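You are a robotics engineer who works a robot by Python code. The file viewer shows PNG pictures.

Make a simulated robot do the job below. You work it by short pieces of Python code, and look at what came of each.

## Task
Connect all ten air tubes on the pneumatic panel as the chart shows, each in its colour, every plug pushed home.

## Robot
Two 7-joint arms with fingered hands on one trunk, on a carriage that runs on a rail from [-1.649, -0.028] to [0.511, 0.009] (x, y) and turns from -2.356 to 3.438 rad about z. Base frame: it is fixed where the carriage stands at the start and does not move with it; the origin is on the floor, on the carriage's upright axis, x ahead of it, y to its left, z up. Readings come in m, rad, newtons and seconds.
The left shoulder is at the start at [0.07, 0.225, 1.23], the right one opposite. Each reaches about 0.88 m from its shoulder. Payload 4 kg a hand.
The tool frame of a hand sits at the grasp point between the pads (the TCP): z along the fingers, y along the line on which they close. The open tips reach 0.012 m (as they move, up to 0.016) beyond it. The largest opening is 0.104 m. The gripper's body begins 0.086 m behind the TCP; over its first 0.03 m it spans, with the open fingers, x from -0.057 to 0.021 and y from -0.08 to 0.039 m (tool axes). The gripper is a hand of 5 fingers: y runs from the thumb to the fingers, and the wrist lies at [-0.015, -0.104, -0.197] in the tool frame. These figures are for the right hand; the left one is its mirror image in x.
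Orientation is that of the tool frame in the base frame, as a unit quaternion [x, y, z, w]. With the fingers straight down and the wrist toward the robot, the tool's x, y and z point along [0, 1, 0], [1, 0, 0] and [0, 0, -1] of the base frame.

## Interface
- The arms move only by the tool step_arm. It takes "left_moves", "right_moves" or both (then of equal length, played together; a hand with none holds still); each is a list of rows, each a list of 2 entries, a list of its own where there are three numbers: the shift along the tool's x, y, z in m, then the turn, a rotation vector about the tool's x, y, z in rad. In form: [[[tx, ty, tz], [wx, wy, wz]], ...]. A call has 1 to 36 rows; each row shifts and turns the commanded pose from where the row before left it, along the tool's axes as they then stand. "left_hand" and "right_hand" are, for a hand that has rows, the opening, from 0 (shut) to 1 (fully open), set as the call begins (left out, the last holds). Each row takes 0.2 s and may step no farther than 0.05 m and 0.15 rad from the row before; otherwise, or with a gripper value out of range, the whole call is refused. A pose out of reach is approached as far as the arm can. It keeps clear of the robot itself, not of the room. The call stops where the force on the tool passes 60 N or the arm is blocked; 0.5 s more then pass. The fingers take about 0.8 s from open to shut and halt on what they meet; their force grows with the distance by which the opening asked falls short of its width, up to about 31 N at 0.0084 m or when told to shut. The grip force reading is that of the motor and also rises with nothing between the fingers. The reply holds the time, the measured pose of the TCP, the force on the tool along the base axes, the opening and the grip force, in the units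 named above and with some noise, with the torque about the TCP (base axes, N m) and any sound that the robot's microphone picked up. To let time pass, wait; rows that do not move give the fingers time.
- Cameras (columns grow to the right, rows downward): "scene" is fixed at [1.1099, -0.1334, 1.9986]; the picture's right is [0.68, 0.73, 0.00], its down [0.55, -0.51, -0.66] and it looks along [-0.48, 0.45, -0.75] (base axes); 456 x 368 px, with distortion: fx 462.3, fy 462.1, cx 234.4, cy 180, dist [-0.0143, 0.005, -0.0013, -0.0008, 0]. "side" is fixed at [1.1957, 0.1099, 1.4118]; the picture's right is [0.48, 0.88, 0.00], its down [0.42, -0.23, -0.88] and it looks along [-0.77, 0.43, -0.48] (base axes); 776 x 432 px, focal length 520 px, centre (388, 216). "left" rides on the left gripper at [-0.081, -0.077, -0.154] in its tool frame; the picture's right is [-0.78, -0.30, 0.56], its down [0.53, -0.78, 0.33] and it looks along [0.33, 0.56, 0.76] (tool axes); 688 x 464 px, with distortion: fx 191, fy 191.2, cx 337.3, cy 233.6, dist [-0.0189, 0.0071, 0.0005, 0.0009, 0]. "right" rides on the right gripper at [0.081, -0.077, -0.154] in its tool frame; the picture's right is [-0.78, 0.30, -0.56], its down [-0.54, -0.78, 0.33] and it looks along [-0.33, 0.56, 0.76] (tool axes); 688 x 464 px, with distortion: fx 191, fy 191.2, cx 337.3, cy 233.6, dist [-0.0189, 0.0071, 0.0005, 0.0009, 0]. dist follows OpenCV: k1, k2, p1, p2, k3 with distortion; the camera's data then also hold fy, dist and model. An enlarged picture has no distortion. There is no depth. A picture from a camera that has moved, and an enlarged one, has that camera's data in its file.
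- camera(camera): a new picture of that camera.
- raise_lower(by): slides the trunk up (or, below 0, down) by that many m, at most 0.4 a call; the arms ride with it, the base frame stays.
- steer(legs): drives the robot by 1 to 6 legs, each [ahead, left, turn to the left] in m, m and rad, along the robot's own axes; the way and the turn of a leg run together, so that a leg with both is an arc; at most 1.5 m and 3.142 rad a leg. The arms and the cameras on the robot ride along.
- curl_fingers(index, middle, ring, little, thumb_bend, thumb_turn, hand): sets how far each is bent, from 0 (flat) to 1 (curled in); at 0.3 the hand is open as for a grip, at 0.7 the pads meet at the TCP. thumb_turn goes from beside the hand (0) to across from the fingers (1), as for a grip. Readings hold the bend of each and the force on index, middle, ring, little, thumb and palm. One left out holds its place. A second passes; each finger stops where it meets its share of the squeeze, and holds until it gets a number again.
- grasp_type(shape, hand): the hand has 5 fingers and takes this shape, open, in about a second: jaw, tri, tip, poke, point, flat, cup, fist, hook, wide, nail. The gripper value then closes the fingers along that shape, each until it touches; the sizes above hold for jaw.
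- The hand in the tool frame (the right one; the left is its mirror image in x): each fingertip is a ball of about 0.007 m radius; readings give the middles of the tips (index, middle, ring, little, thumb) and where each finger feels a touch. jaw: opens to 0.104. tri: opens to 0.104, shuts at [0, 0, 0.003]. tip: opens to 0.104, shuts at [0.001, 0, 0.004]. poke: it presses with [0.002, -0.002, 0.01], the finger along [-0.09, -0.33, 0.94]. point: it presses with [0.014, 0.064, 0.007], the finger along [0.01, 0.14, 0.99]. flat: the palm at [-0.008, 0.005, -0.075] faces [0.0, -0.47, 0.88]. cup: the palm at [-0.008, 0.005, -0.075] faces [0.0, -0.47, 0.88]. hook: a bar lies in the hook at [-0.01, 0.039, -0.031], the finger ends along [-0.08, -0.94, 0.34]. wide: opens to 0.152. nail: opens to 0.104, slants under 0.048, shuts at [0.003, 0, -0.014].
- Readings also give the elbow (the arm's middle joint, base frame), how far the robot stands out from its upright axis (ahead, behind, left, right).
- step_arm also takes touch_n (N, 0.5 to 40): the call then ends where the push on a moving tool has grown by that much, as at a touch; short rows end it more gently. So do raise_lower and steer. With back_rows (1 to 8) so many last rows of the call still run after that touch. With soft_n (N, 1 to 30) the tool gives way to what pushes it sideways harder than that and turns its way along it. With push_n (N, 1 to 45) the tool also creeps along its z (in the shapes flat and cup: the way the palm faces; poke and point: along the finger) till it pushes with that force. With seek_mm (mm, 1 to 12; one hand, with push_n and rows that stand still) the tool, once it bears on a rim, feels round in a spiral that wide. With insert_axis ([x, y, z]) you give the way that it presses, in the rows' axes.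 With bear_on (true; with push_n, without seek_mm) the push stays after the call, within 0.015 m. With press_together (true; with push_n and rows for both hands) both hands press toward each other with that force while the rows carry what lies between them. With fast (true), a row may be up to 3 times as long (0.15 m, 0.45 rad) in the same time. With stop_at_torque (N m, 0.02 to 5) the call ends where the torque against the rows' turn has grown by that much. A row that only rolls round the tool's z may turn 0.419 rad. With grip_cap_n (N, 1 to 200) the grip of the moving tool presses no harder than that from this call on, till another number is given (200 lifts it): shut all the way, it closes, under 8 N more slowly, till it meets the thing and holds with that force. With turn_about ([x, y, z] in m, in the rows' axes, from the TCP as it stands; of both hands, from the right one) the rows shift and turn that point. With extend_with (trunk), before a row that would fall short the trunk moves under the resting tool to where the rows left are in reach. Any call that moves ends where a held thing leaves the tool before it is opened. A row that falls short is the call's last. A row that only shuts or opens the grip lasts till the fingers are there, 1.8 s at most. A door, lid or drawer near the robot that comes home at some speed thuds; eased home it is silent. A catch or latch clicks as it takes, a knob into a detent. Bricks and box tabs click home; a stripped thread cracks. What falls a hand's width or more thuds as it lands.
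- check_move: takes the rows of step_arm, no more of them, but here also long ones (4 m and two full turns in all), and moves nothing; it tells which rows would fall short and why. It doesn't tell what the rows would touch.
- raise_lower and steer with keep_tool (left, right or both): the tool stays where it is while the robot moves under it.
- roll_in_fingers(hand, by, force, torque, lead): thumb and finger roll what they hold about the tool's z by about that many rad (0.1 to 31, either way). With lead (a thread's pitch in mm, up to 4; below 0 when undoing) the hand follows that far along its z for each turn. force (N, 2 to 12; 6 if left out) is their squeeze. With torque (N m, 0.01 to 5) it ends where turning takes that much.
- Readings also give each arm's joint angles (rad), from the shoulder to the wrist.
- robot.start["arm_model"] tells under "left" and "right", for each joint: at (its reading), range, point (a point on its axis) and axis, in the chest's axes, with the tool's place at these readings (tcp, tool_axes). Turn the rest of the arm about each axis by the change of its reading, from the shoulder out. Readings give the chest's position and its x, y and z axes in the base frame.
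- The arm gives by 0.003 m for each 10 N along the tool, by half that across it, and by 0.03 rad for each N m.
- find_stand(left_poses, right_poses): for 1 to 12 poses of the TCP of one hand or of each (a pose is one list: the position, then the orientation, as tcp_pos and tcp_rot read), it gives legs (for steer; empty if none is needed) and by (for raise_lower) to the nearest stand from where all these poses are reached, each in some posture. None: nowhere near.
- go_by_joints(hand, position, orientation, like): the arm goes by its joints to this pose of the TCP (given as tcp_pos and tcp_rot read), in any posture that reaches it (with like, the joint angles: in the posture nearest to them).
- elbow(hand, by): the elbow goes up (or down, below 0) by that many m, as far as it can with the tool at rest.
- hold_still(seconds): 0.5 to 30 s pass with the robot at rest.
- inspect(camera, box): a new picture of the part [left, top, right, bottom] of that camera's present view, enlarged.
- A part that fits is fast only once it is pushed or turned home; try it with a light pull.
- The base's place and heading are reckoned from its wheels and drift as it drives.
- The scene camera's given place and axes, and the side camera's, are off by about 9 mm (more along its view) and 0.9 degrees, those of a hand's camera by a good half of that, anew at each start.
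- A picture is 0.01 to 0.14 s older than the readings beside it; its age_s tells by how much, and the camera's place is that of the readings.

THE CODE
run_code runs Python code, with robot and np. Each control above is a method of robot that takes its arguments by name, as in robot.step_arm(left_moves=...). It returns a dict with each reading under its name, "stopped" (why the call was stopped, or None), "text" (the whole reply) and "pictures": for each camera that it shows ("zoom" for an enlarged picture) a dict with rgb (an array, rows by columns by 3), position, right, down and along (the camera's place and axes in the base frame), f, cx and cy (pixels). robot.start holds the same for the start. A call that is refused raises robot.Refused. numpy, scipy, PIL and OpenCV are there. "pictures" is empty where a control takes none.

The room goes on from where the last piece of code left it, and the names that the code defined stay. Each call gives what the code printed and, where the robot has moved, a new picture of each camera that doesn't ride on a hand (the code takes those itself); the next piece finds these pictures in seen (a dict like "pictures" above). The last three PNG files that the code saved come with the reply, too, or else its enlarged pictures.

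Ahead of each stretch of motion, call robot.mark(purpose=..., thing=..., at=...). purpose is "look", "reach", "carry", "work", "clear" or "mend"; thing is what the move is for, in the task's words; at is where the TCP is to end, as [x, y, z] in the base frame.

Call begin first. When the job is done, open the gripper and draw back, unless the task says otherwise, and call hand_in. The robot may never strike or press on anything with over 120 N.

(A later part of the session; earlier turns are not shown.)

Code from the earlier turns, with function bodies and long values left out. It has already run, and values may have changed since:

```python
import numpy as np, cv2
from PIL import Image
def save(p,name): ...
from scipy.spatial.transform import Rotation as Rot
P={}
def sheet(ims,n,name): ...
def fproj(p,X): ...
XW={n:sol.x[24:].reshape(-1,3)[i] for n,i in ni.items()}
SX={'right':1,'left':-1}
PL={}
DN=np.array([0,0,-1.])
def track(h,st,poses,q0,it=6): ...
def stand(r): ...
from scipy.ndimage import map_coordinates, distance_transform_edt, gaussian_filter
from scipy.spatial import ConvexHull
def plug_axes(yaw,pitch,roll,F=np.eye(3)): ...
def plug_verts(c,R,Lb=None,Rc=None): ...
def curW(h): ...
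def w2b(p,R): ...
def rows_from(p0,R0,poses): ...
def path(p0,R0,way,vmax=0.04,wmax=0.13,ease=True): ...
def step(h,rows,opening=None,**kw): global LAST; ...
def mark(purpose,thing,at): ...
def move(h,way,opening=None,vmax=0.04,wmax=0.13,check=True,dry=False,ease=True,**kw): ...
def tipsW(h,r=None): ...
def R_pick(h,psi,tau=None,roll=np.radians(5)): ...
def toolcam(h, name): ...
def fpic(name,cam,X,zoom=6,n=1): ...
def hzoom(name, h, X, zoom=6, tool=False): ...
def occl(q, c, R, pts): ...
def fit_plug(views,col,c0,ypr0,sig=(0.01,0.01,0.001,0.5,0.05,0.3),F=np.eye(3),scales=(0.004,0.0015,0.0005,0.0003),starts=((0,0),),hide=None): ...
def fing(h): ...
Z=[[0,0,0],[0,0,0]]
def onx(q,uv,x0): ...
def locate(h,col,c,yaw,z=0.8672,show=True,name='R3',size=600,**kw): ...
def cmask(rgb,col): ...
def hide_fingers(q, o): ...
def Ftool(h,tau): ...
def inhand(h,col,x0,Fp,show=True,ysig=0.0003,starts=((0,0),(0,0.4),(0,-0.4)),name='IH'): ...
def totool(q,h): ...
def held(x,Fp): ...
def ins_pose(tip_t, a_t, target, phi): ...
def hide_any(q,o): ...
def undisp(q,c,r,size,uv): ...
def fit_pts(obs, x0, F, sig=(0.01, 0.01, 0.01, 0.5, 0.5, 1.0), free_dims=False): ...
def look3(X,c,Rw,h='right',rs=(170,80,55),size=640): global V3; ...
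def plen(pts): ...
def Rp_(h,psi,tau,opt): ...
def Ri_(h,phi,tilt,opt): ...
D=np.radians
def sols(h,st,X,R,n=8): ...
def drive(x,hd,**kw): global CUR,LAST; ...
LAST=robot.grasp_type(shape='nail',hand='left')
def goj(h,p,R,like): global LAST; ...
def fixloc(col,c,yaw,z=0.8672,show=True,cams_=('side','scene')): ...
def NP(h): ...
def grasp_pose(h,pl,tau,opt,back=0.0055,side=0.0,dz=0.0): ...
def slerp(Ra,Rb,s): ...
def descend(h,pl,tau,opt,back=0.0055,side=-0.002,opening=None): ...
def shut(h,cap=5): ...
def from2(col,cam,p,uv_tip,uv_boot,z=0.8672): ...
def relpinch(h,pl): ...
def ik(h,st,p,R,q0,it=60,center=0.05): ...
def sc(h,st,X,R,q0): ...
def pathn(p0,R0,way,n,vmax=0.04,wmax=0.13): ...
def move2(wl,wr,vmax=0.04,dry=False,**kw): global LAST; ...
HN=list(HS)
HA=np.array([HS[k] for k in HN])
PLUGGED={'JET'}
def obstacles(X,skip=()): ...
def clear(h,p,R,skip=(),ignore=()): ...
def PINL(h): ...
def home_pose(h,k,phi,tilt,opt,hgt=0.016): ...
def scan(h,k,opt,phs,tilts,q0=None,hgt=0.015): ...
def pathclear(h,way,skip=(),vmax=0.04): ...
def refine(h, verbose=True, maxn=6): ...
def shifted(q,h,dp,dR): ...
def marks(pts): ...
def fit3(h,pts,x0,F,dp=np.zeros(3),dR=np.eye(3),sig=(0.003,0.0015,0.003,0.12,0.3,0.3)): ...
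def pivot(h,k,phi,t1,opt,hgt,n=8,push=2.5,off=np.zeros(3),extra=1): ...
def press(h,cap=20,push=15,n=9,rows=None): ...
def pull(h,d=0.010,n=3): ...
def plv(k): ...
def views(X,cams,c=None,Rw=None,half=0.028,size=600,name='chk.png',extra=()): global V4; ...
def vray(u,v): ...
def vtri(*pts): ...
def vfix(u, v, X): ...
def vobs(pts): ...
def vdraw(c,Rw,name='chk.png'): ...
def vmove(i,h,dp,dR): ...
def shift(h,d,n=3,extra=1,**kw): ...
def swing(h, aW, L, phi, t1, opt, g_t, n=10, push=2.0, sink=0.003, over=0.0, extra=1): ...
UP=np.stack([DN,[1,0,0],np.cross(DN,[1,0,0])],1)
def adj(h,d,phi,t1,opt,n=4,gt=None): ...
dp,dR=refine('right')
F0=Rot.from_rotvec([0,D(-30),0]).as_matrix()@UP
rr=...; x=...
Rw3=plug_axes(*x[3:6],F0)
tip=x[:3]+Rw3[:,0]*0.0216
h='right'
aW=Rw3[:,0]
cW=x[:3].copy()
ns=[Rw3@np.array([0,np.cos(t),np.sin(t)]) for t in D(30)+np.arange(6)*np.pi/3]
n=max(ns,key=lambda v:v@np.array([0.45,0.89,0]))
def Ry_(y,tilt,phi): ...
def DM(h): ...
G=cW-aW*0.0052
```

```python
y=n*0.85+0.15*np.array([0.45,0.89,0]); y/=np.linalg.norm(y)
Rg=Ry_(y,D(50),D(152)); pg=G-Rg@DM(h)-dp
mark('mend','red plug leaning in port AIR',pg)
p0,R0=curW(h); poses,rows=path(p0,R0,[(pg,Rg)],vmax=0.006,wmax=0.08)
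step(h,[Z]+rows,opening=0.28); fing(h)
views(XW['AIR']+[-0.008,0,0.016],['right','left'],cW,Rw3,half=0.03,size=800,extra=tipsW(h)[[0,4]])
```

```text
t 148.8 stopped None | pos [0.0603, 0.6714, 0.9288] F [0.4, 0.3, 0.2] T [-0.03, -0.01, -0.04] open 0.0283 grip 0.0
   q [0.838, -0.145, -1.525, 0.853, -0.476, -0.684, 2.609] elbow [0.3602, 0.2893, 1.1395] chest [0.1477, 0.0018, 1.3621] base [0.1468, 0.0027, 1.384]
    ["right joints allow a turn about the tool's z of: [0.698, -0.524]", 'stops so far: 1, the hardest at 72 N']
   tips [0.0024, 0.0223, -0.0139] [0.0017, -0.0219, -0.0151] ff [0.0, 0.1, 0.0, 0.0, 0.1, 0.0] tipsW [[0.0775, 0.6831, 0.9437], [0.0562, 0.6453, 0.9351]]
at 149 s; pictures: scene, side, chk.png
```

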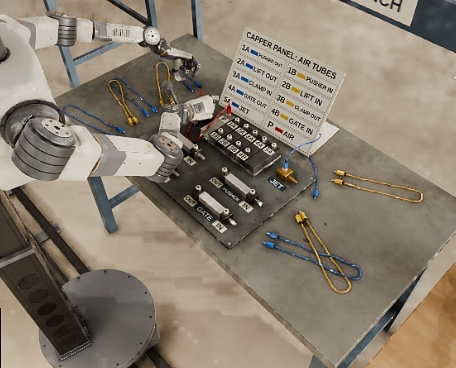

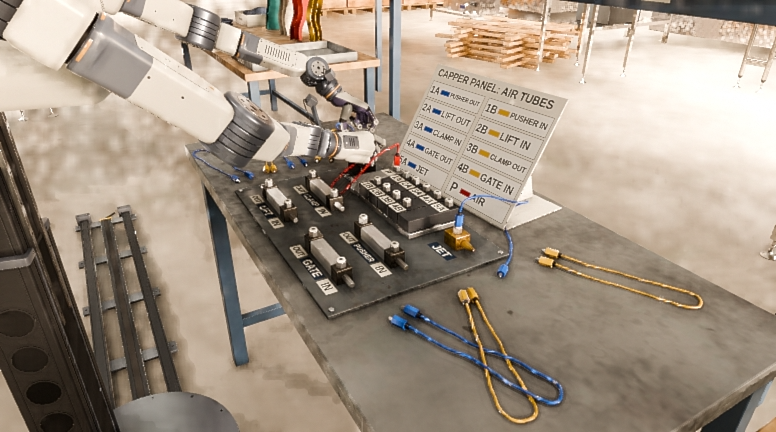

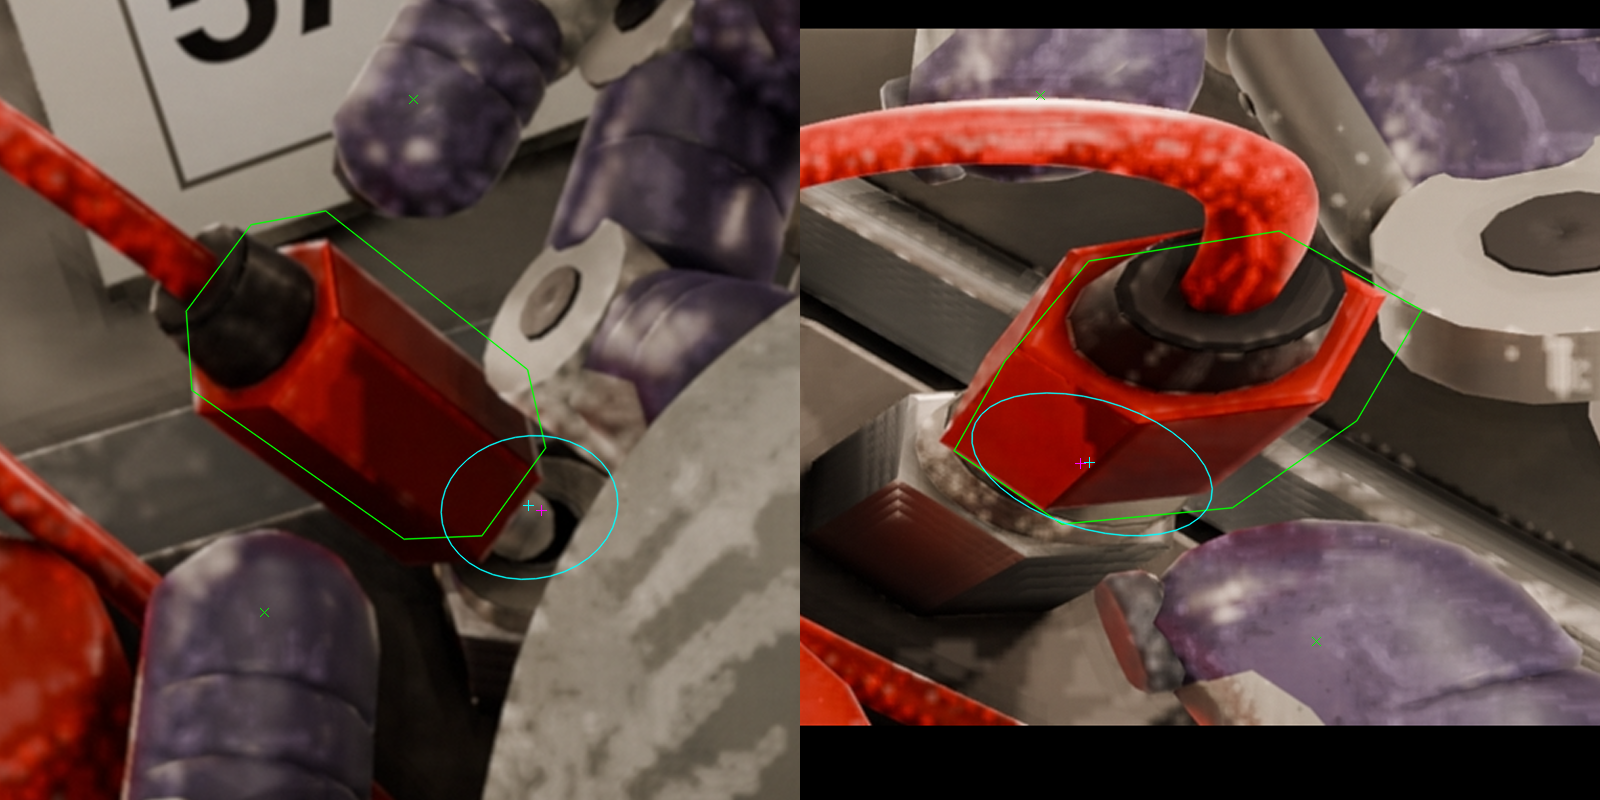

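```python
step(h,[Z]*4,opening=0,grip_cap_n=4); fing(h)
views(XW['AIR']+[-0.008,0,0.016],['right','left'],cW,Rw3,half=0.03,size=800,extra=tipsW(h)[[0,4]])
```

```text
t 150.5 stopped None | pos [0.0607, 0.6713, 0.9289] F [1.1, 0.4, -0.3] T [-0.01, -0.05, -0.04] open 0.0073 grip 4.3
   q [0.838, -0.145, -1.525, 0.853, -0.476, -0.684, 2.608] elbow [0.3602, 0.2893, 1.1395] chest [0.1479, 0.0017, 1.3621] base [0.1468, 0.0027, 1.384]
    ['right_touch: [[0.003, 0.0047, -0.0127], -, -, -, [0.0032, -0.0076, -0.014]]', "right joints allow a turn about the tool's z of: [0.698, -0.524]", 'stops so far: 1, the hardest at 72 N']
   tips [0.0034, 0.0096, -0.0129] [0.0031, -0.0143, -0.0154] ff [4.5, 0.1, 0.0, 0.0, 4.1, 0.0] tipsW [[0.0702, 0.6731, 0.9414], [0.0597, 0.6517, 0.938]]
at 151 s; pictures: scene, side, chk.png
```

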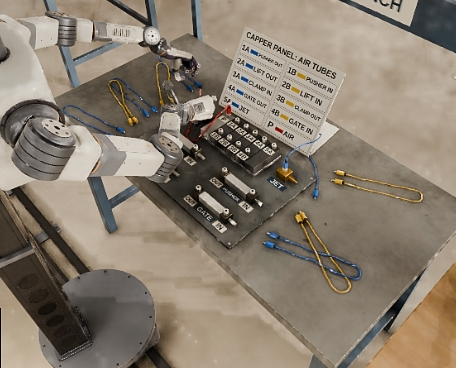

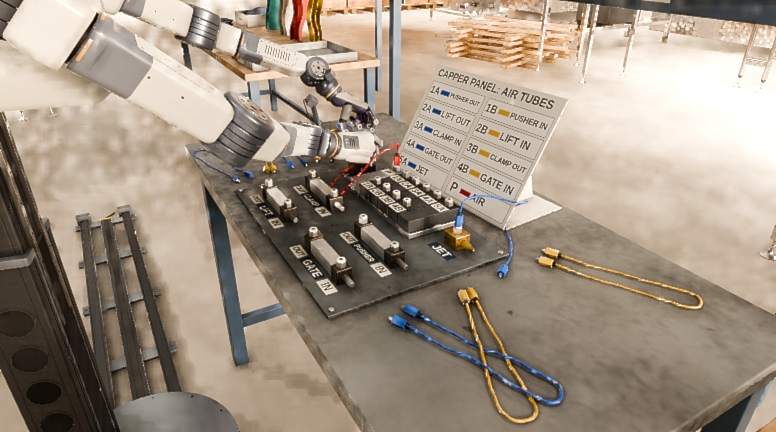

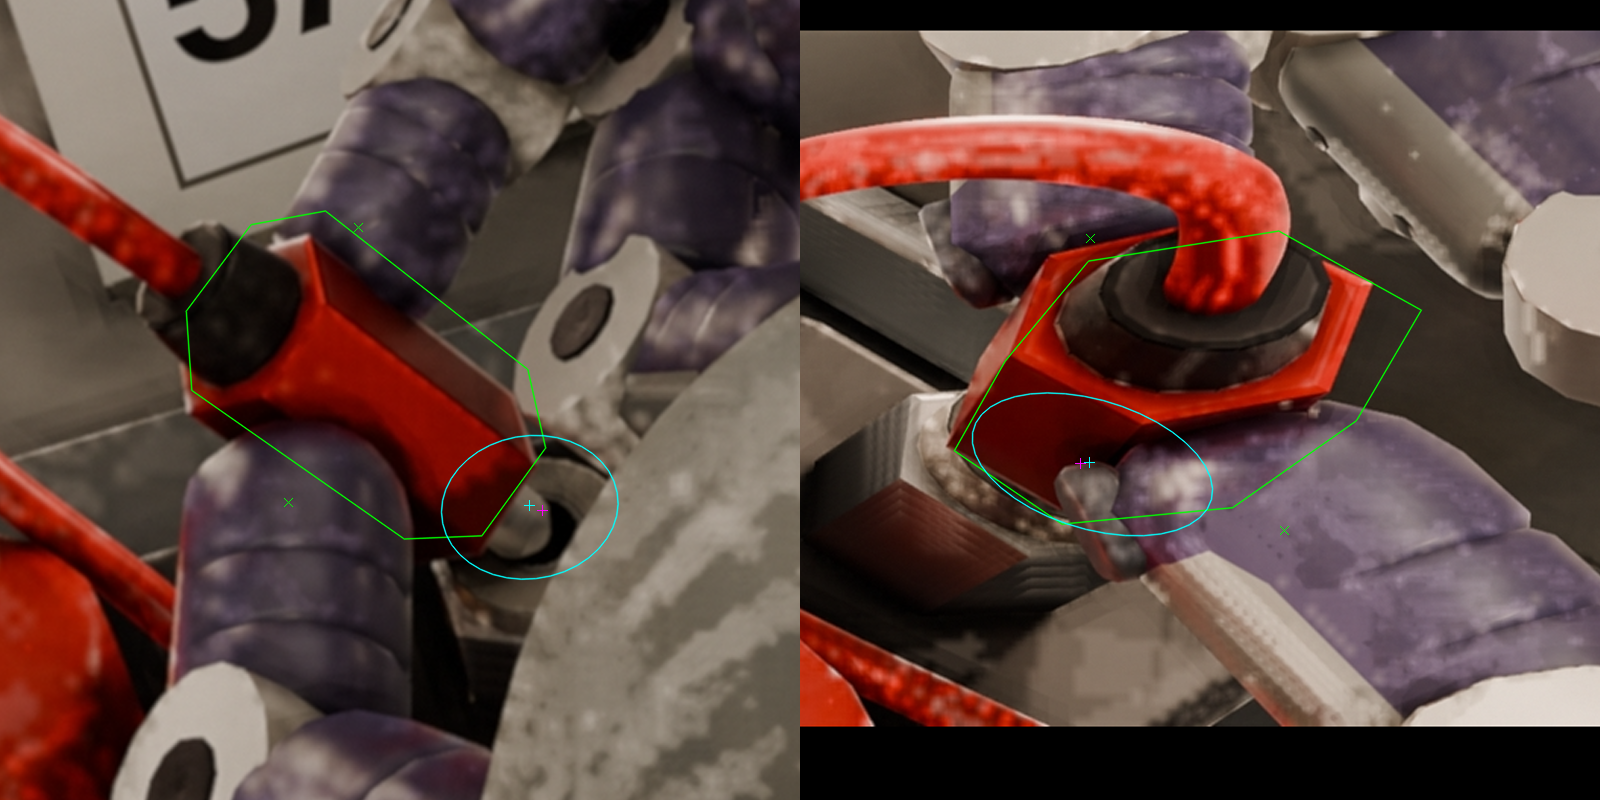

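```python
def touchmid(h):
    t=LAST[h+'_touch']; return (np.array(t[0],float)+np.array(t[4],float))/2
g_t=touchmid(h); print(g_t); PHI=D(150)
aW2=np.array([0.535,-0.075,-0.84]); aW2/=np.linalg.norm(aW2)
mark('work','red plug into port AIR',home_pose('right','AIR',PHI,D(45),2,0.014)[0])
swing('right',aW2,0.0268,PHI,D(48),2,g_t,n=9,push=2.5,sink=0.002,over=D(1))
views(XW['AIR']+[0,0,0.016],['right','left'],XW['AIR']+[0,0,0.017],UP,half=0.03,size=800)
```

```text
[ 0.0031 -0.0014 -0.0134]
clear (0.0085, 'l_pip', 'manifold')
t 152.7 stopped None | pos [0.0746, 0.6674, 0.9277] F [-0.3, -0.2, 1.8] T [0.0, 0.0, -0.03] open 0.0072 grip 4.6
   q [0.887, -0.077, -1.497, 0.941, -0.099, -0.648, 2.382] elbow [0.3834, 0.2965, 1.1486] chest [0.148, 0.0011, 1.3613] base [0.1468, 0.0027, 1.384]
    ['right_touch: [[0.0028, 0.0048, -0.0126], -, -, -, [0.003, -0.0079, -0.0132]]', "right joints allow a turn about the tool's z of: [0.873, -0.524]", 'stops so far: 1, the hardest at 72 N']
   tips [0.0034, 0.0096, -0.0129] [0.0031, -0.0143, -0.0154] ff [4.6, 0.0, 0.0, 0.1, 4.7, 0.0] tipsW [[0.0849, 0.6715, 0.9389], [0.0746, 0.6498, 0.9401]]
pinch rel port [0.0021 0.001  0.0199]
at 153 s; pictures: scene, side, chk.png
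```

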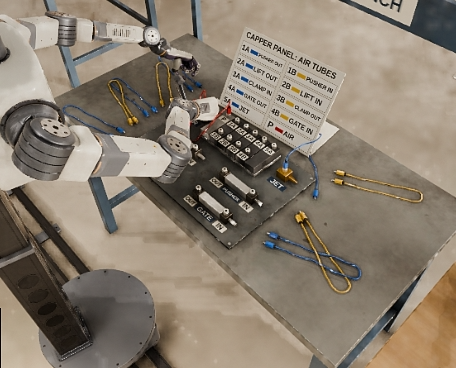

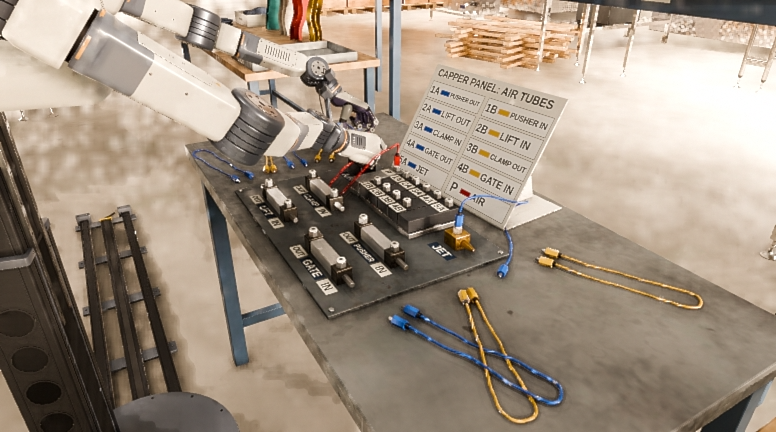

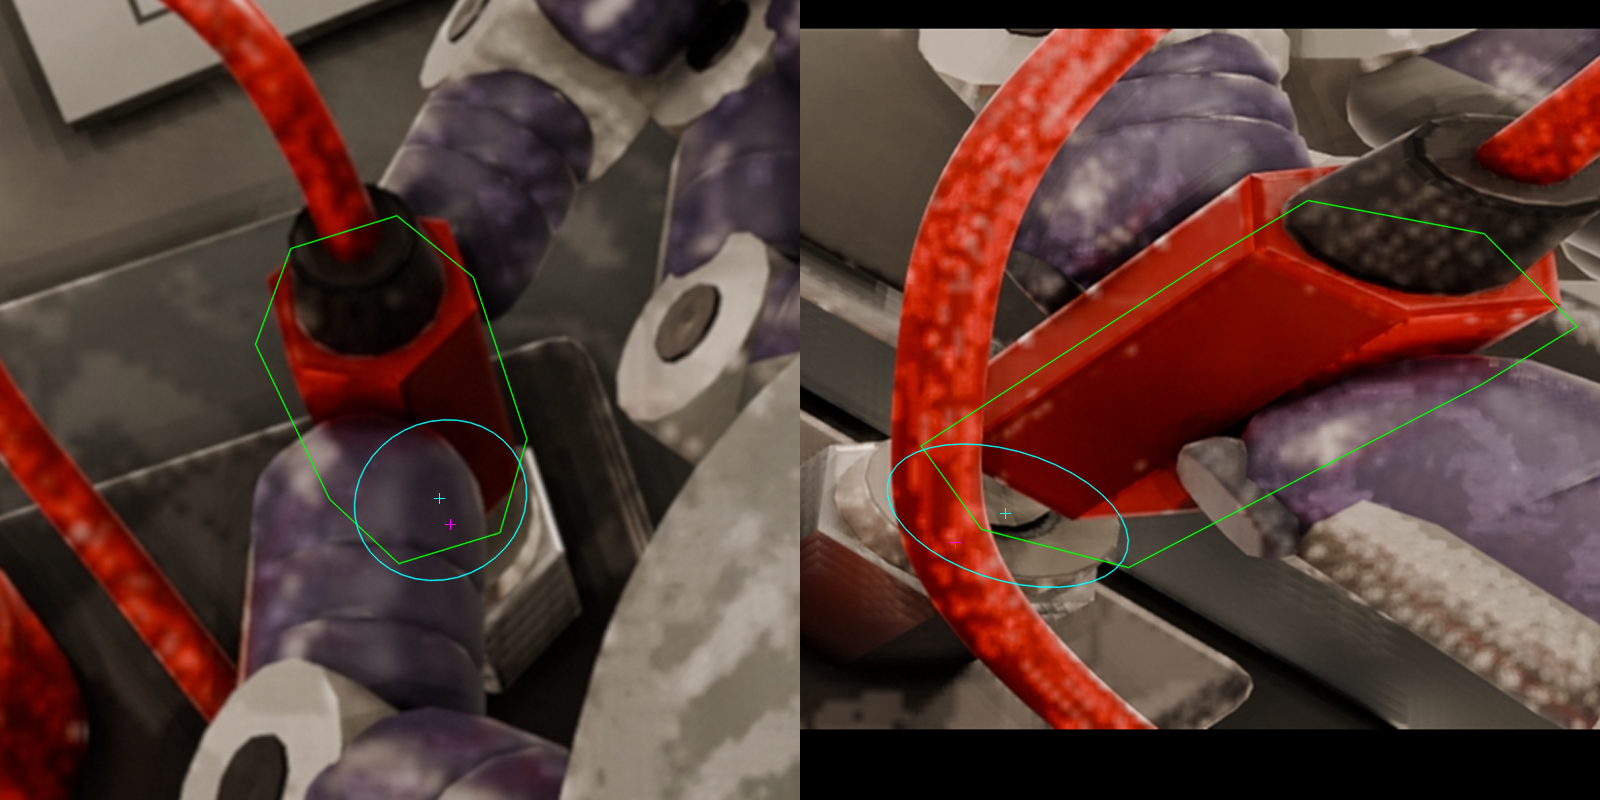

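```python
ok=press('right',24,18,rows=adj('right',[-0.0008,-0.001,0],PHI,D(45),2,gt=g_t)+[Z]*5); print(ok)
views(XW['AIR']+[0,0,0.012],['right','left'],XW['AIR']+[0,0,0.012],UP,half=0.03,size=700)
```

```text
t 154.7 stopped None | pos [0.0766, 0.6664, 0.9174] F [0.2, 4.7, 16.5] T [-0.03, -0.07, -0.01] open 0.0084 grip 23.8
   q [0.897, -0.103, -1.511, 0.89, -0.033, -0.646, 2.313] elbow [0.3781, 0.2988, 1.1516] chest [0.1484, 0.0012, 1.3608] base [0.1468, 0.0027, 1.384]
    ['right_touch: [[-0.0006, 0.0043, -0.0089], -, -, -, [0.0029, -0.0095, -0.0111]]', "right joints allow a turn about the tool's z of: [0.698, -0.524]", 'heard: snap', 'stops so far: 1, the hardest at 72 N']
   tips [0.0045, 0.0095, -0.0143] [0.0053, -0.0134, -0.0153] ff [25.6, 0.0, 0.0, 0.0, 22.9, 0.0] tipsW [[0.0864, 0.6708, 0.9307], [0.0752, 0.6508, 0.9319]]
moved [  2.   -1.  -10.3]
True
at 155 s; pictures: scene, side, chk.png
```

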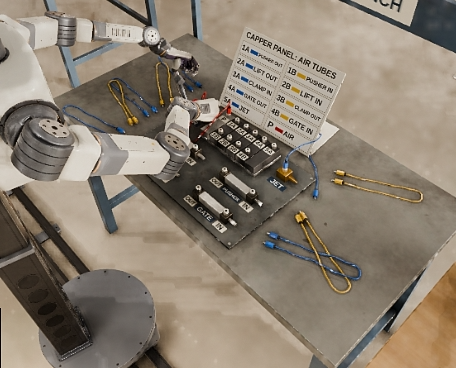

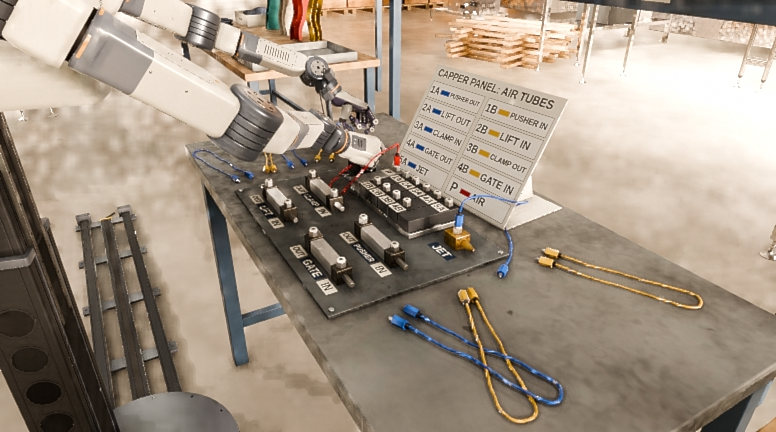

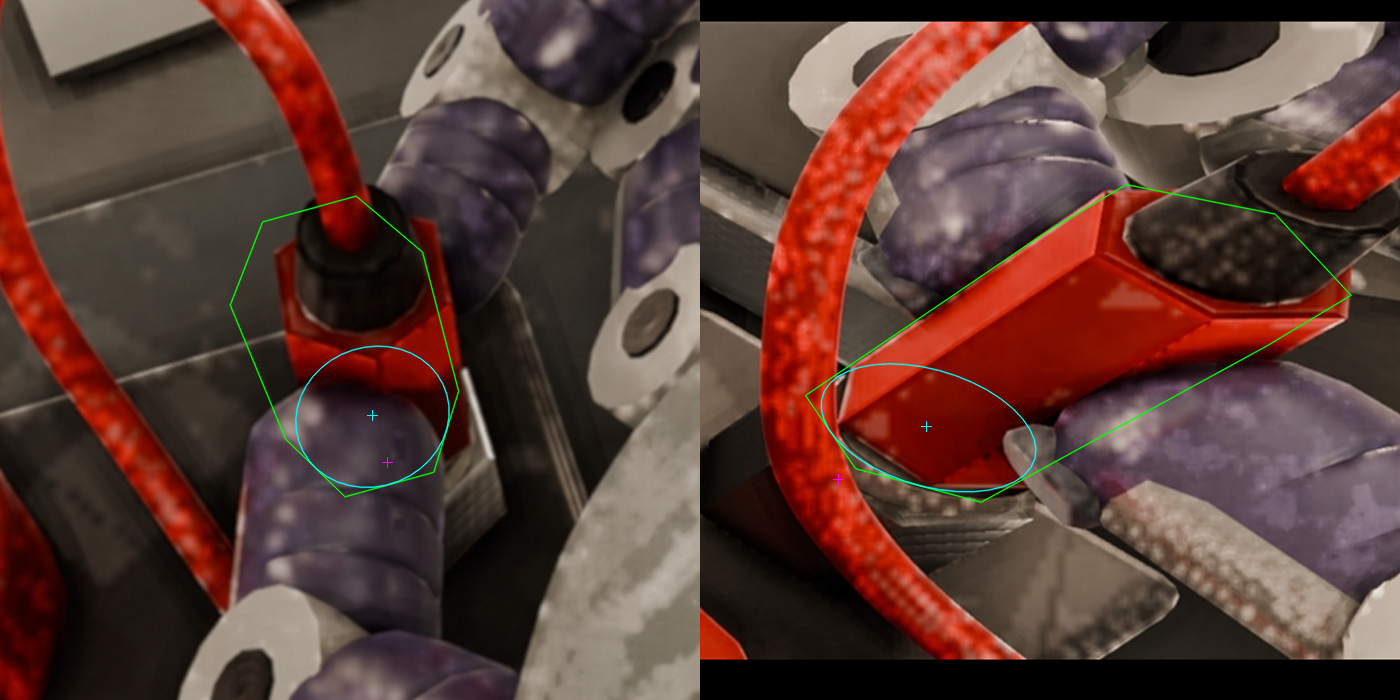

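```python
pull('right',0.014,4)
h='right'; p0,R0=curW(h); b=np.array([np.cos(PHI),np.sin(PHI),0])
Rk=Rp_(h,D(190),D(10),1); pk=np.array([0.72,0.27,0.97])
wayR=[(p0-0.012*b+[0,0,0.016],R0),(p0-0.04*b+[0,-0.01,0.075],slerp(R0,Rk,0.08)),(np.array([0.35,0.50,1.06]),slerp(R0,Rk,0.55)),(pk,Rk)]
ps,_=path(p0,R0,wayR,vmax=0.045)
tr=track(h,stand(LAST),[w2b(*x) for x in ps],LAST[h+'_joint angles'])
for (p,R),(q,e,m,pts) in zip(ps,tr): print(p.round(3),clear(h,p,R,skip=('AIR',)),q.round(2),round(e,3),round(m,2),pts[3].round(2),pts[5].round(2))
move(h,wayR,vmax=0.045,dry=True)
```

```text
t 156.1 stopped None | pos [0.0748, 0.6662, 0.9201] F [-1.3, 1.4, -1.2] T [0.04, 0.04, -0.04] open 0.0064 grip 24.1
   q [0.899, -0.094, -1.504, 0.922, -0.017, -0.672, 2.293] elbow [0.3789, 0.2993, 1.1515] chest [0.1473, 0.0033, 1.3615] base [0.1468, 0.0027, 1.386]
    ['right_touch: [[0.0003, 0.0044, -0.0088], -, -, -, [0.0007, -0.0078, -0.0113]]', "right joints allow a turn about the tool's z of: [0.698, -0.524]", 'stops so far: 1, the hardest at 72 N']
moved [-1.8 -0.2  2.7]
[0.083 0.661 0.934] (0.0152, 'l_pip', 'manifold') [ 0.87 -0.04 -1.42  1.02 -0.02 -0.72  2.21] 0.0 0.36 [0.4  0.29 1.14] [0.16 0.5  1.06]
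[0.095 0.65  0.966] (0.0378, 'm_pip', 'pP') [ 0.87  0.04 -1.37  1.21  0.05 -0.82  2.08] 0.0 0.44 [0.42 0.29 1.14] [0.18 0.49 1.1 ]
[0.111 0.634 0.997] (0.0659, 'm_pip', 'pP') [ 0.88  0.12 -1.32  1.38  0.12 -0.91  1.97] 0.0 0.52 [0.45 0.29 1.15] [0.19 0.47 1.13]
[0.137 0.616 1.014] (0.0888, 'l_pip', 'p1B') [ 0.88  0.22 -1.3   1.52  0.18 -0.97  1.87] 0.0 0.62 [0.48 0.28 1.15] [0.22 0.46 1.15]
[0.169 0.596 1.028] (0.109, 'l_pip', 'p2B') [ 0.88  0.33 -1.27  1.66  0.26 -1.    1.77] 0.0 0.73 [0.52 0.27 1.16] [0.25 0.45 1.17]
[0.207 0.576 1.04 ] (0.126, 'r_pip', 'p2B') [ 0.88  0.45 -1.25  1.78  0.34 -1.02  1.68] 0.0 0.73 [0.55 0.25 1.17] [0.29 0.43 1.19]
[0.248 0.555 1.049] (0.1425, 'r_pip', 'p3B') [ 0.89  0.58 -1.23  1.89  0.42 -1.01  1.58] 0.0 0.62 [0.59 0.23 1.18] [0.33 0.42 1.2 ]
[0.29  0.533 1.056] (0.1519, 'l_pip', 'pPUSHER_OUT') [ 0.89  0.72 -1.21  1.97  0.52 -0.98  1.49] 0.0 0.54 [0.63 0.2  1.2 ] [0.37 0.4  1.21]
[0.329 0.512 1.059] (0.1521, 't_tip', 'pPUSHER_OUT') [ 0.88  0.85 -1.19  2.04  0.61 -0.94  1.38] 0.0 0.48 [0.65 0.17 1.22] [0.41 0.38 1.22]
[0.366 0.491 1.06 ] (0.1548, 't_ip', 'pGATE_OUT') [ 0.87  0.97 -1.18  2.08  0.69 -0.88  1.28] 0.0 0.43 [0.68 0.14 1.23] [0.45 0.37 1.23]
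[0.402 0.469 1.059] (0.1587, 't_ip', 'pGATE_OUT') [ 0.85  1.1  -1.17  2.11  0.77 -0.8   1.18] 0.0 0.4 [0.7  0.11 1.25] [0.48 0.35 1.23]
[0.437 0.448 1.056] (0.1493, 't_ip', 'pGATE_IN') [ 0.83  1.22 -1.17  2.13  0.86 -0.72  1.06] 0.0 0.38 [0.71 0.08 1.28] [0.52 0.33 1.23]
[0.473 0.426 1.052] (0.1441, 't_tip', 'pGATE_IN') [ 0.8   1.33 -1.17  2.13  0.97 -0.63  0.92] 0.0 0.38 [0.72 0.04 1.3 ] [0.55 0.31 1.23]
[0.509 0.405 1.046] (0.1431, 'i_tip', 'pGATE_IN') [ 0.77  1.44 -1.18  2.11  1.1  -0.54  0.73] 0.0 0.4 [0.72 0.02 1.32] [0.59 0.29 1.22]
[0.544 0.383 1.039] (0.1481, 'i_tip', 'pGATE_IN') [ 0.74  1.53 -1.2   2.08  1.29 -0.45  0.49] 0.0 0.44 [ 0.72 -0.01  1.34] [0.62 0.27 1.22]
[0.579 0.361 1.03 ] (0.161, 'i_dip', 'pGATE_IN') [ 0.69  1.6  -1.21  2.03  1.53 -0.39  0.19] 0.0 0.49 [ 0.72 -0.02  1.36] [0.65 0.25 1.21]
[0.615 0.338 1.018] (0.1648, 't_tip', 'table') [ 0.65  1.66 -1.23  1.96  1.84 -0.35 -0.19] 0.0 0.55 [ 0.72 -0.03  1.37] [0.69 0.24 1.2 ]
[0.65  0.316 1.005] (0.1513, 't_tip', 'table') [ 0.67  1.69 -1.3   1.88  2.16 -0.35 -0.58] 0.0 0.64 [ 0.71 -0.04  1.38] [0.72 0.22 1.19]
[0.685 0.293 0.989] (0.1361, 'i_tip', 'table') [ 0.73  1.71 -1.42  1.78  2.41 -0.39 -0.92] 0.0 0.45 [ 0.71 -0.05  1.38] [0.75 0.2  1.18]
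[0.71  0.277 0.976] (0.1242, 'i_tip', 'table') [ 0.78  1.7  -1.51  1.7   2.55 -0.43 -1.11] 0.0 0.31 [ 0.71 -0.05  1.38] [0.78 0.18 1.17]
[0.72 0.27 0.97] (0.1195, 'i_tip', 'table') [ 0.8   1.7  -1.55  1.66  2.6  -0.45 -1.18] 0.0 0.26 [ 0.71 -0.05  1.38] [0.79 0.18 1.16]
21 rows; check: every row is in reach
right fingertips at the last pose, as now bent (base frame): [[0.717, 0.279, 0.989], [0.739, 0.27, 1.032], [0.757, 0.272, 1.036], [0.769, 0.272, 1.038], [0.724, 0.257, 0.991]]
at 156 s; pictures: scene, side
```

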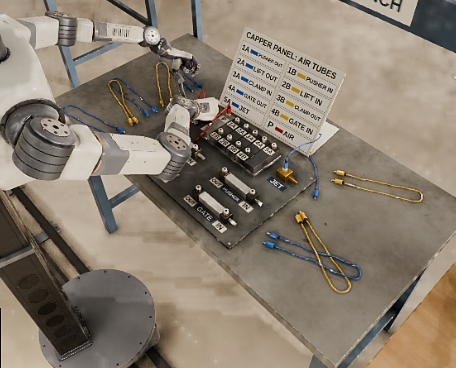

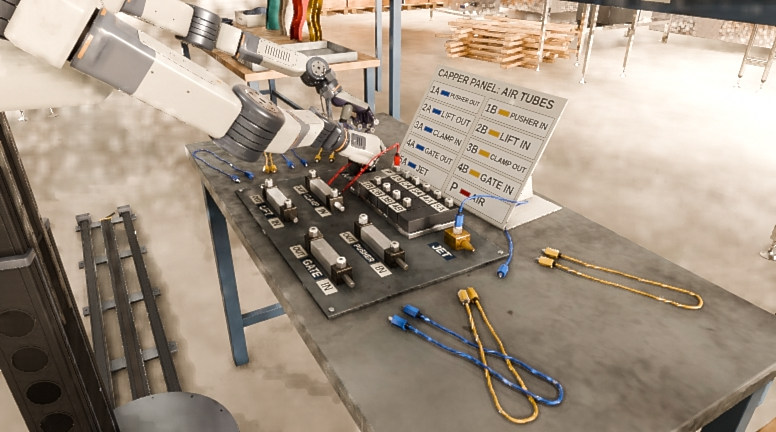

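```python
pull('right',0.003,1)
if LAST['right_wrist_force'][2]<-2.5:
    PLUGGED.add('AIR'); h='right'; p0,R0=curW(h)
    pk=np.array([0.70,0.19,0.96]); mark('clear','red plug in AIR',pk)
    step(h,[[[float(v) for v in R0.T@np.array([0,0,-0.002])],[0,0,0]],Z],opening=0.26)
    p0,R0=curW(h)
    wayR=[(p0-0.012*b+[0,0,0.016],R0),(p0-0.04*b+[0,-0.01,0.075],slerp(R0,Rk,0.08)),(np.array([0.35,0.48,1.06]),slerp(R0,Rk,0.55)),(pk,Rk)]
    move(h,wayR,vmax=0.045)
    fpic('SD','side',np.array([0.13,0.62,0.93]),zoom=4); save(P['SD'],'a.png')
    xE1=locate('left','blue',PL['bE1'][0],PL['bE1'][1],hide=hide_fingers)
    xE2=locate('left','blue',PL['bE2'][0],PL['bE2'][1],hide=hide_fingers,show=False)
```

```text
t 157.2 stopped None | pos [0.0742, 0.6674, 0.9235] F [-2.9, -1.1, -3.5] T [0.01, 0.07, -0.01] open 0.0053 grip 24.0
   q [0.902, -0.091, -1.501, 0.929, -0.005, -0.675, 2.285] elbow [0.3823, 0.3002, 1.1541] chest [0.1471, 0.0036, 1.3615] base [0.1468, 0.0026, 1.384]
    ['right_touch: [[0.0017, 0.0053, -0.0086], -, -, -, [0.0012, -0.0076, -0.01]]', "right joints allow a turn about the tool's z of: [0.698, -0.698]", 'stops so far: 1, the hardest at 72 N']
moved [-0.6  1.2  3.4]
t 158.1 stopped None | pos [0.0755, 0.6668, 0.9232] F [0.3, 0.0, -0.3] T [-0.01, 0.0, -0.01] open 0.0307 grip 0.1
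   q [0.902, -0.091, -1.499, 0.929, -0.007, -0.674, 2.283] elbow [0.3823, 0.3002, 1.1541] chest [0.149, 0.0019, 1.363] base [0.1468, 0.0027, 1.384]
    ["right joints allow a turn about the tool's z of: [0.698, -0.524]", 'stops so far: 1, the hardest at 72 N']
t 162.8 stopped None | pos [0.7006, 0.1876, 0.9629] F [0.2, 0.4, -1.1] T [-0.03, 0.0, 0.01] open 0.0275 grip 0.1
   q [1.559, 1.96, -2.229, 1.803, 2.244, -0.543, -1.058] elbow [0.6741, -0.1427, 1.3492] chest [0.1475, 0.002, 1.3623] base [0.1468, 0.0026, 1.384]
    ["right joints allow a turn about the tool's z of: [0.349, -2.618]", 'stops so far: 1, the hardest at 72 N']
plug [-0.1481  0.8286  0.8672  0.4436 -0.0002  0.0026] yaw 25.4 err 0.00021
plug [-0.1262  0.8777  0.8672 -0.6272  0.      0.0004] yaw -35.9 err 0.00017
at 163 s; pictures: scene, side, a.png, chk.png
```

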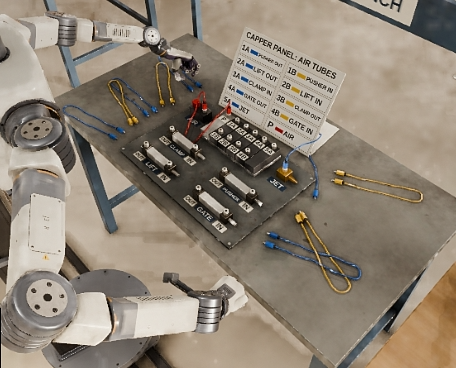

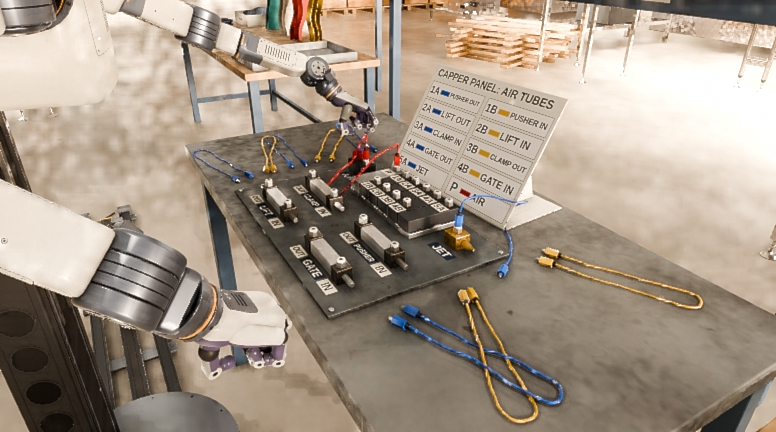

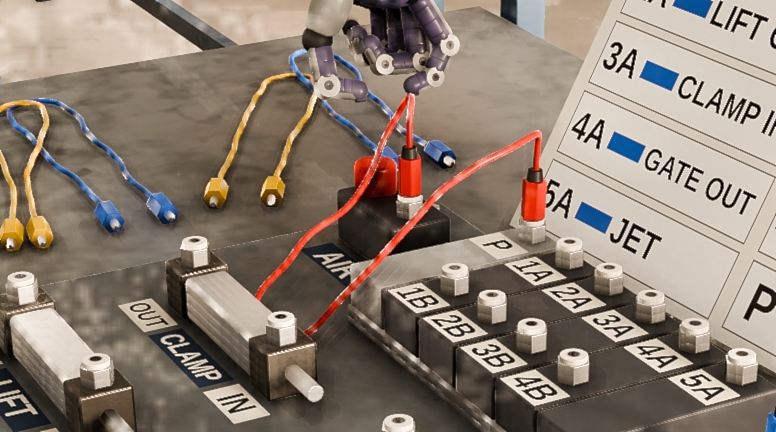

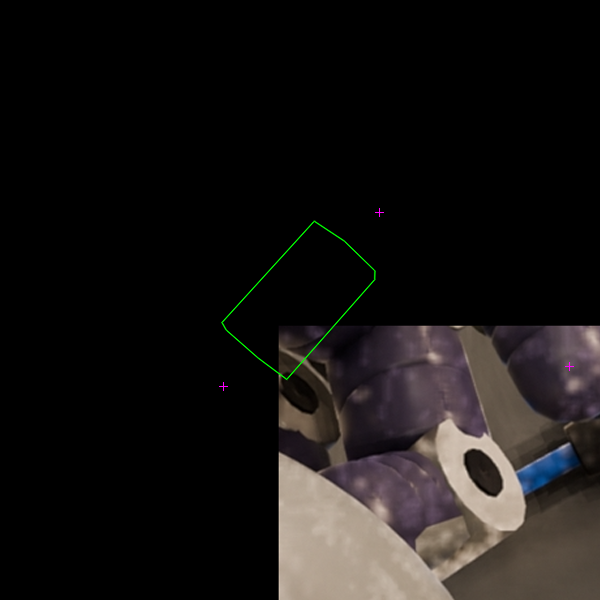

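```python
q=hzoom('R3','left',np.array([-0.095,0.755,0.867]),zoom=5)
im=q['rgb'].copy()
for k in ('bE1','bE2'):
    uv=fproj(q,plug_verts(np.r_[PL[k][0][:2],0.8672],plug_axes(PL[k][1],0,0))); hh=uv[ConvexHull(uv).vertices]; cv2.polylines(im,[(hh*16).astype(np.int32)],True,(0,255,0),1,cv2.LINE_AA,4)
Image.fromarray(im).resize((1376,928)).save('a.png')
```

```text
at 163 s; pictures: a.png
```

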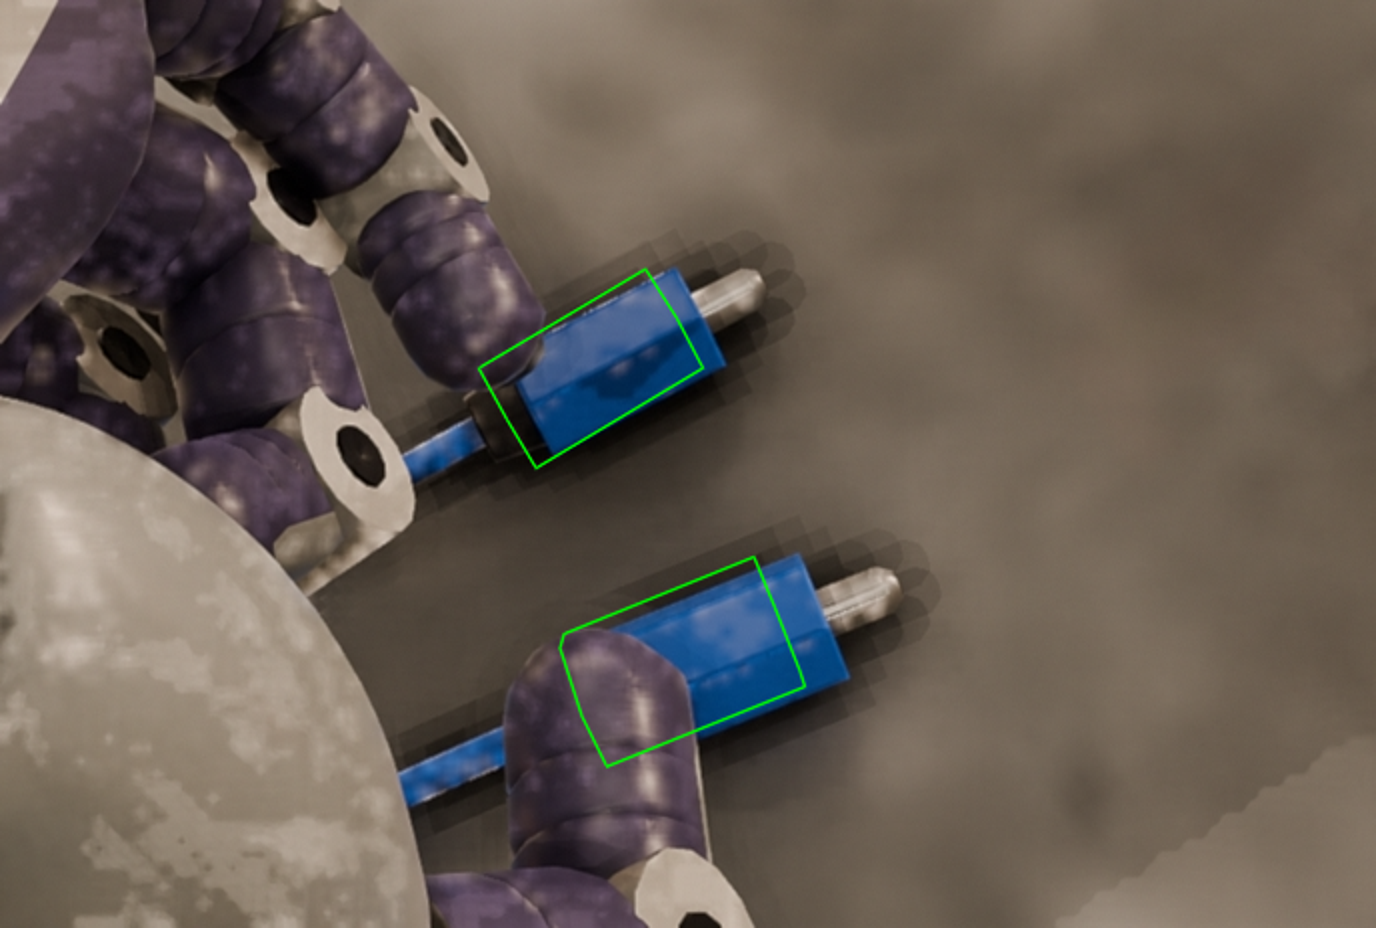

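```python
hsv=cv2.cvtColor(cv2.GaussianBlur(q['rgb'],(5,5),0),cv2.COLOR_RGB2HSV)
for nm,(u,v) in dict(top=(370,310),side=(380,350),top2=(295,160),side2=(310,195),fing=(285,370),fing2=(225,160),fing3=(120,245)).items(): print(nm,hsv[v,u])
m=cmask(q['rgb'],'blue'); m2=((hsv[...,0]>114)&(hsv[...,0]<165)&(hsv[...,1]>30))
Image.fromarray(np.dstack([m2*255,m*255,m*0]).astype(np.uint8)).save('a.png')
```

```text
top [108 135 161]
side [104 246 116]
top2 [110 121 146]
side2 [105 255  82]
fing [145  60  55]
fing2 [147  52  49]
fing3 [169  51  95]
at 163 s; pictures: a.png
```

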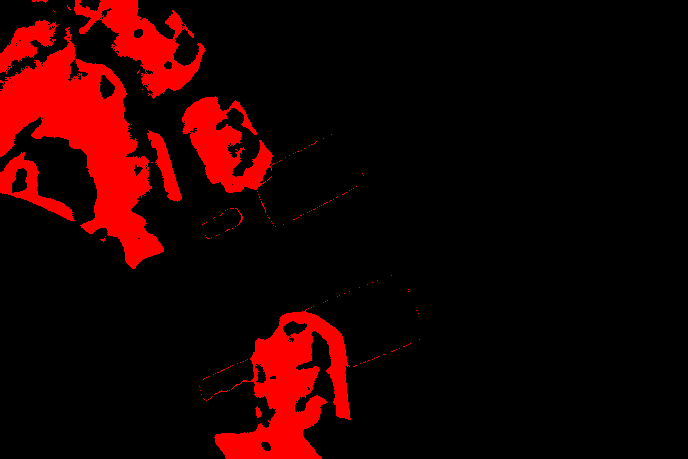

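```python
def cmask(rgb,col):
    hsv=cv2.cvtColor(rgb,cv2.COLOR_RGB2HSV).astype(int);H,S,V=hsv[...,0],hsv[...,1],hsv[...,2]; col=col[0]
    if col=='b': m=(H>98)&(H<115)&(S>85)&(V>30)
    elif col=='y': m=(H>14)&(H<30)&(S>110)&(V>50)
    else: m=((H<8)|(H>172))&(S>110)&(V>50)
    return cv2.morphologyEx(m.astype(np.uint8),cv2.MORPH_CLOSE,np.ones((3,3),np.uint8))>0
def hide_fingers(q,o):
    hsv=cv2.cvtColor(cv2.GaussianBlur(q['rgb'],(5,5),0),cv2.COLOR_RGB2HSV).astype(int)
    m=((hsv[...,0]>117)&(hsv[...,1]>25)).astype(np.uint8)
    m=cv2.morphologyEx(m,cv2.MORPH_OPEN,np.ones((5,5),np.uint8)); m=cv2.morphologyEx(m,cv2.MORPH_CLOSE,np.ones((25,25),np.uint8)); m=cv2.dilate(m,np.ones((17,17),np.uint8))
    return map_coordinates(m,o.T[::-1],order=0,mode='nearest')>0
xE2=locate('left','b',PL['bE2'][0]+[0.003,0,0],PL['bE2'][1],hide=hide_fingers); i2=np.array(Image.open('chk.png'))
xE1=locate('left','b',PL['bE1'][0]+[0.004,0,0],PL['bE1'][1],hide=hide_fingers); i1=np.array(Image.open('chk.png'))
sheet([i1,i2],2,'chk.png'); print(np.linalg.norm(xE1[:3]-xE2[:3]))
print(refine('left'))
```

```text
plug [-0.0972  0.7737  0.8672 -0.043   0.0001 -0.008 ] yaw -2.5 err 0.00013
plug [-0.1023  0.734   0.8672 -0.1355  0.0004 -0.0152] yaw -7.8 err 5e-05
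0.0399973840041411
refine: no ports
(array([0., 0., 0.]), array([[1., 0., 0.],
       [0., 1., 0.],
       [0., 0., 1.]]))
at 163 s; pictures: chk.png
```

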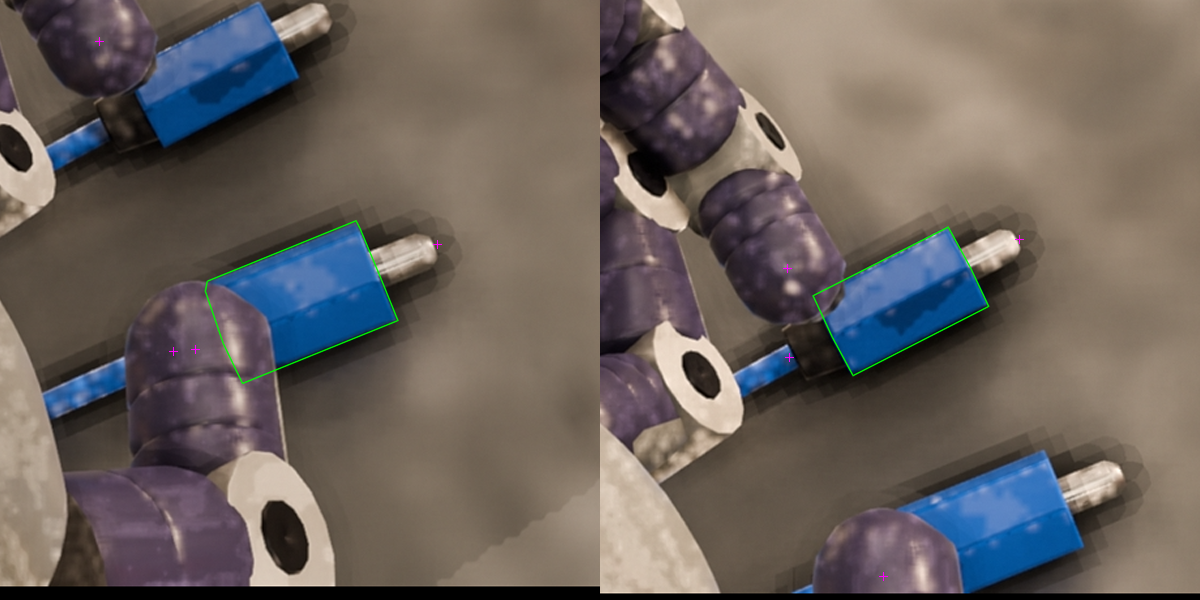

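```python
def tip_pose(h,pl,tau,opt,back,side,hgt):
    # hgt: height of the tips' middles over the table
    return grasp_pose(h,pl,tau,opt,back,side,dz=0.86+hgt-pl[2])
def go_rows(h,poses,**kw):
    p0,R0=curW(h); return step(h,rows_from(p0,R0,poses),**kw)
def nudge_down(h,pl,tau,opt,s0=-0.004,ds=-0.011,back=0.0055,opening=0.24,zt=0.0):
    T=lambda s,z:tip_pose(h,pl,tau,opt,back,s,z+zt)
    move(h,[T(s0,0.032),T(s0,0.019)],vmax=0.016,opening=opening)
    go_rows(h,[T(s0+ds*0.18,0.0165),T(s0+ds*0.36,0.0145),T(s0+ds*0.68,0.0132),T(s0+ds,0.0125),T(s0+ds+0.001,0.0105),T(s0+ds+0.0015,0.008),T(s0+ds+0.0015,0.005),T(s0+ds+0.0015,0.002)],touch_n=4); fing(h)
h='left'; TAU=D(22); pl=np.r_[xE1[:3],xE1[3]]
mark('reach','blue plug for 1A',tip_pose(h,pl,TAU,1,0.0055,-0.0135,0.008)[0])
nudge_down(h,pl,TAU,1)
xx=locate(h,'b',pl[:3]+[0,-0.007,0],pl[3],hide=hide_fingers); relpinch(h,xx)
```

```text
t 164.2 stopped None | pos [-0.1033, 0.7306, 0.8651] F [-0.2, -0.4, 0.7] T [-0.01, 0.0, -0.02] open 0.0259 grip 0.1
   q [0.857, 0.71, -1.187, 0.709, 1.951, -0.51, -0.34] elbow [-0.2254, 0.3525, 1.1916] chest [0.1475, 0.0022, 1.3623] base [0.1468, 0.0026, 1.384]
    ["left joints allow a turn about the tool's z of: [0.349, 0.0]", 'stops so far: 1, the hardest at 72 N']
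t 166.3 stopped stopped in row 8 (left hand): the force on the tool changed by as much as was asked; the commanded pose now lies on the row's line, as far along as the tool got | pos [-0.105, 0.7233, 0.8541] F [-0.7, 0.5, 0.8] T [-0.01, -0.01, 0.02] open 0.0246 grip 0.0
   q [0.826, 0.714, -1.168, 0.719, 1.95, -0.496, -0.354] elbow [-0.2288, 0.3507, 1.1859] chest [0.1473, 0.0024, 1.3622] base [0.1468, 0.0027, 1.384]
    ['left_touch: [-, -, -, -, [0.0023, -0.0231, -0.0075]]', "left joints allow a turn about the tool's z of: [0.349, 0.0]", 'stops so far: 1, the hardest at 72 N', "stopped in row 8 (left hand): the force on the tool changed by as much as was asked; the commanded pose now lies on the row's line, as far along as the tool got"]
   tips [-0.0018, 0.0196, -0.013] [-0.0023, -0.0201, -0.015] ff [0.0, 0.0, 0.0, 0.1, 0.5, 0.1] tipsW [[-0.1065, 0.7426, 0.8668], [-0.1121, 0.7033, 0.8689]]
plug [-0.1034  0.7259  0.8672 -0.2038  0.0005 -0.0278] yaw -11.7 err 0.00012
pinch rel. to plug (mm): along -5.2 side -3.6 up 0.6
at 166 s; pictures: scene, side, chk.png
```

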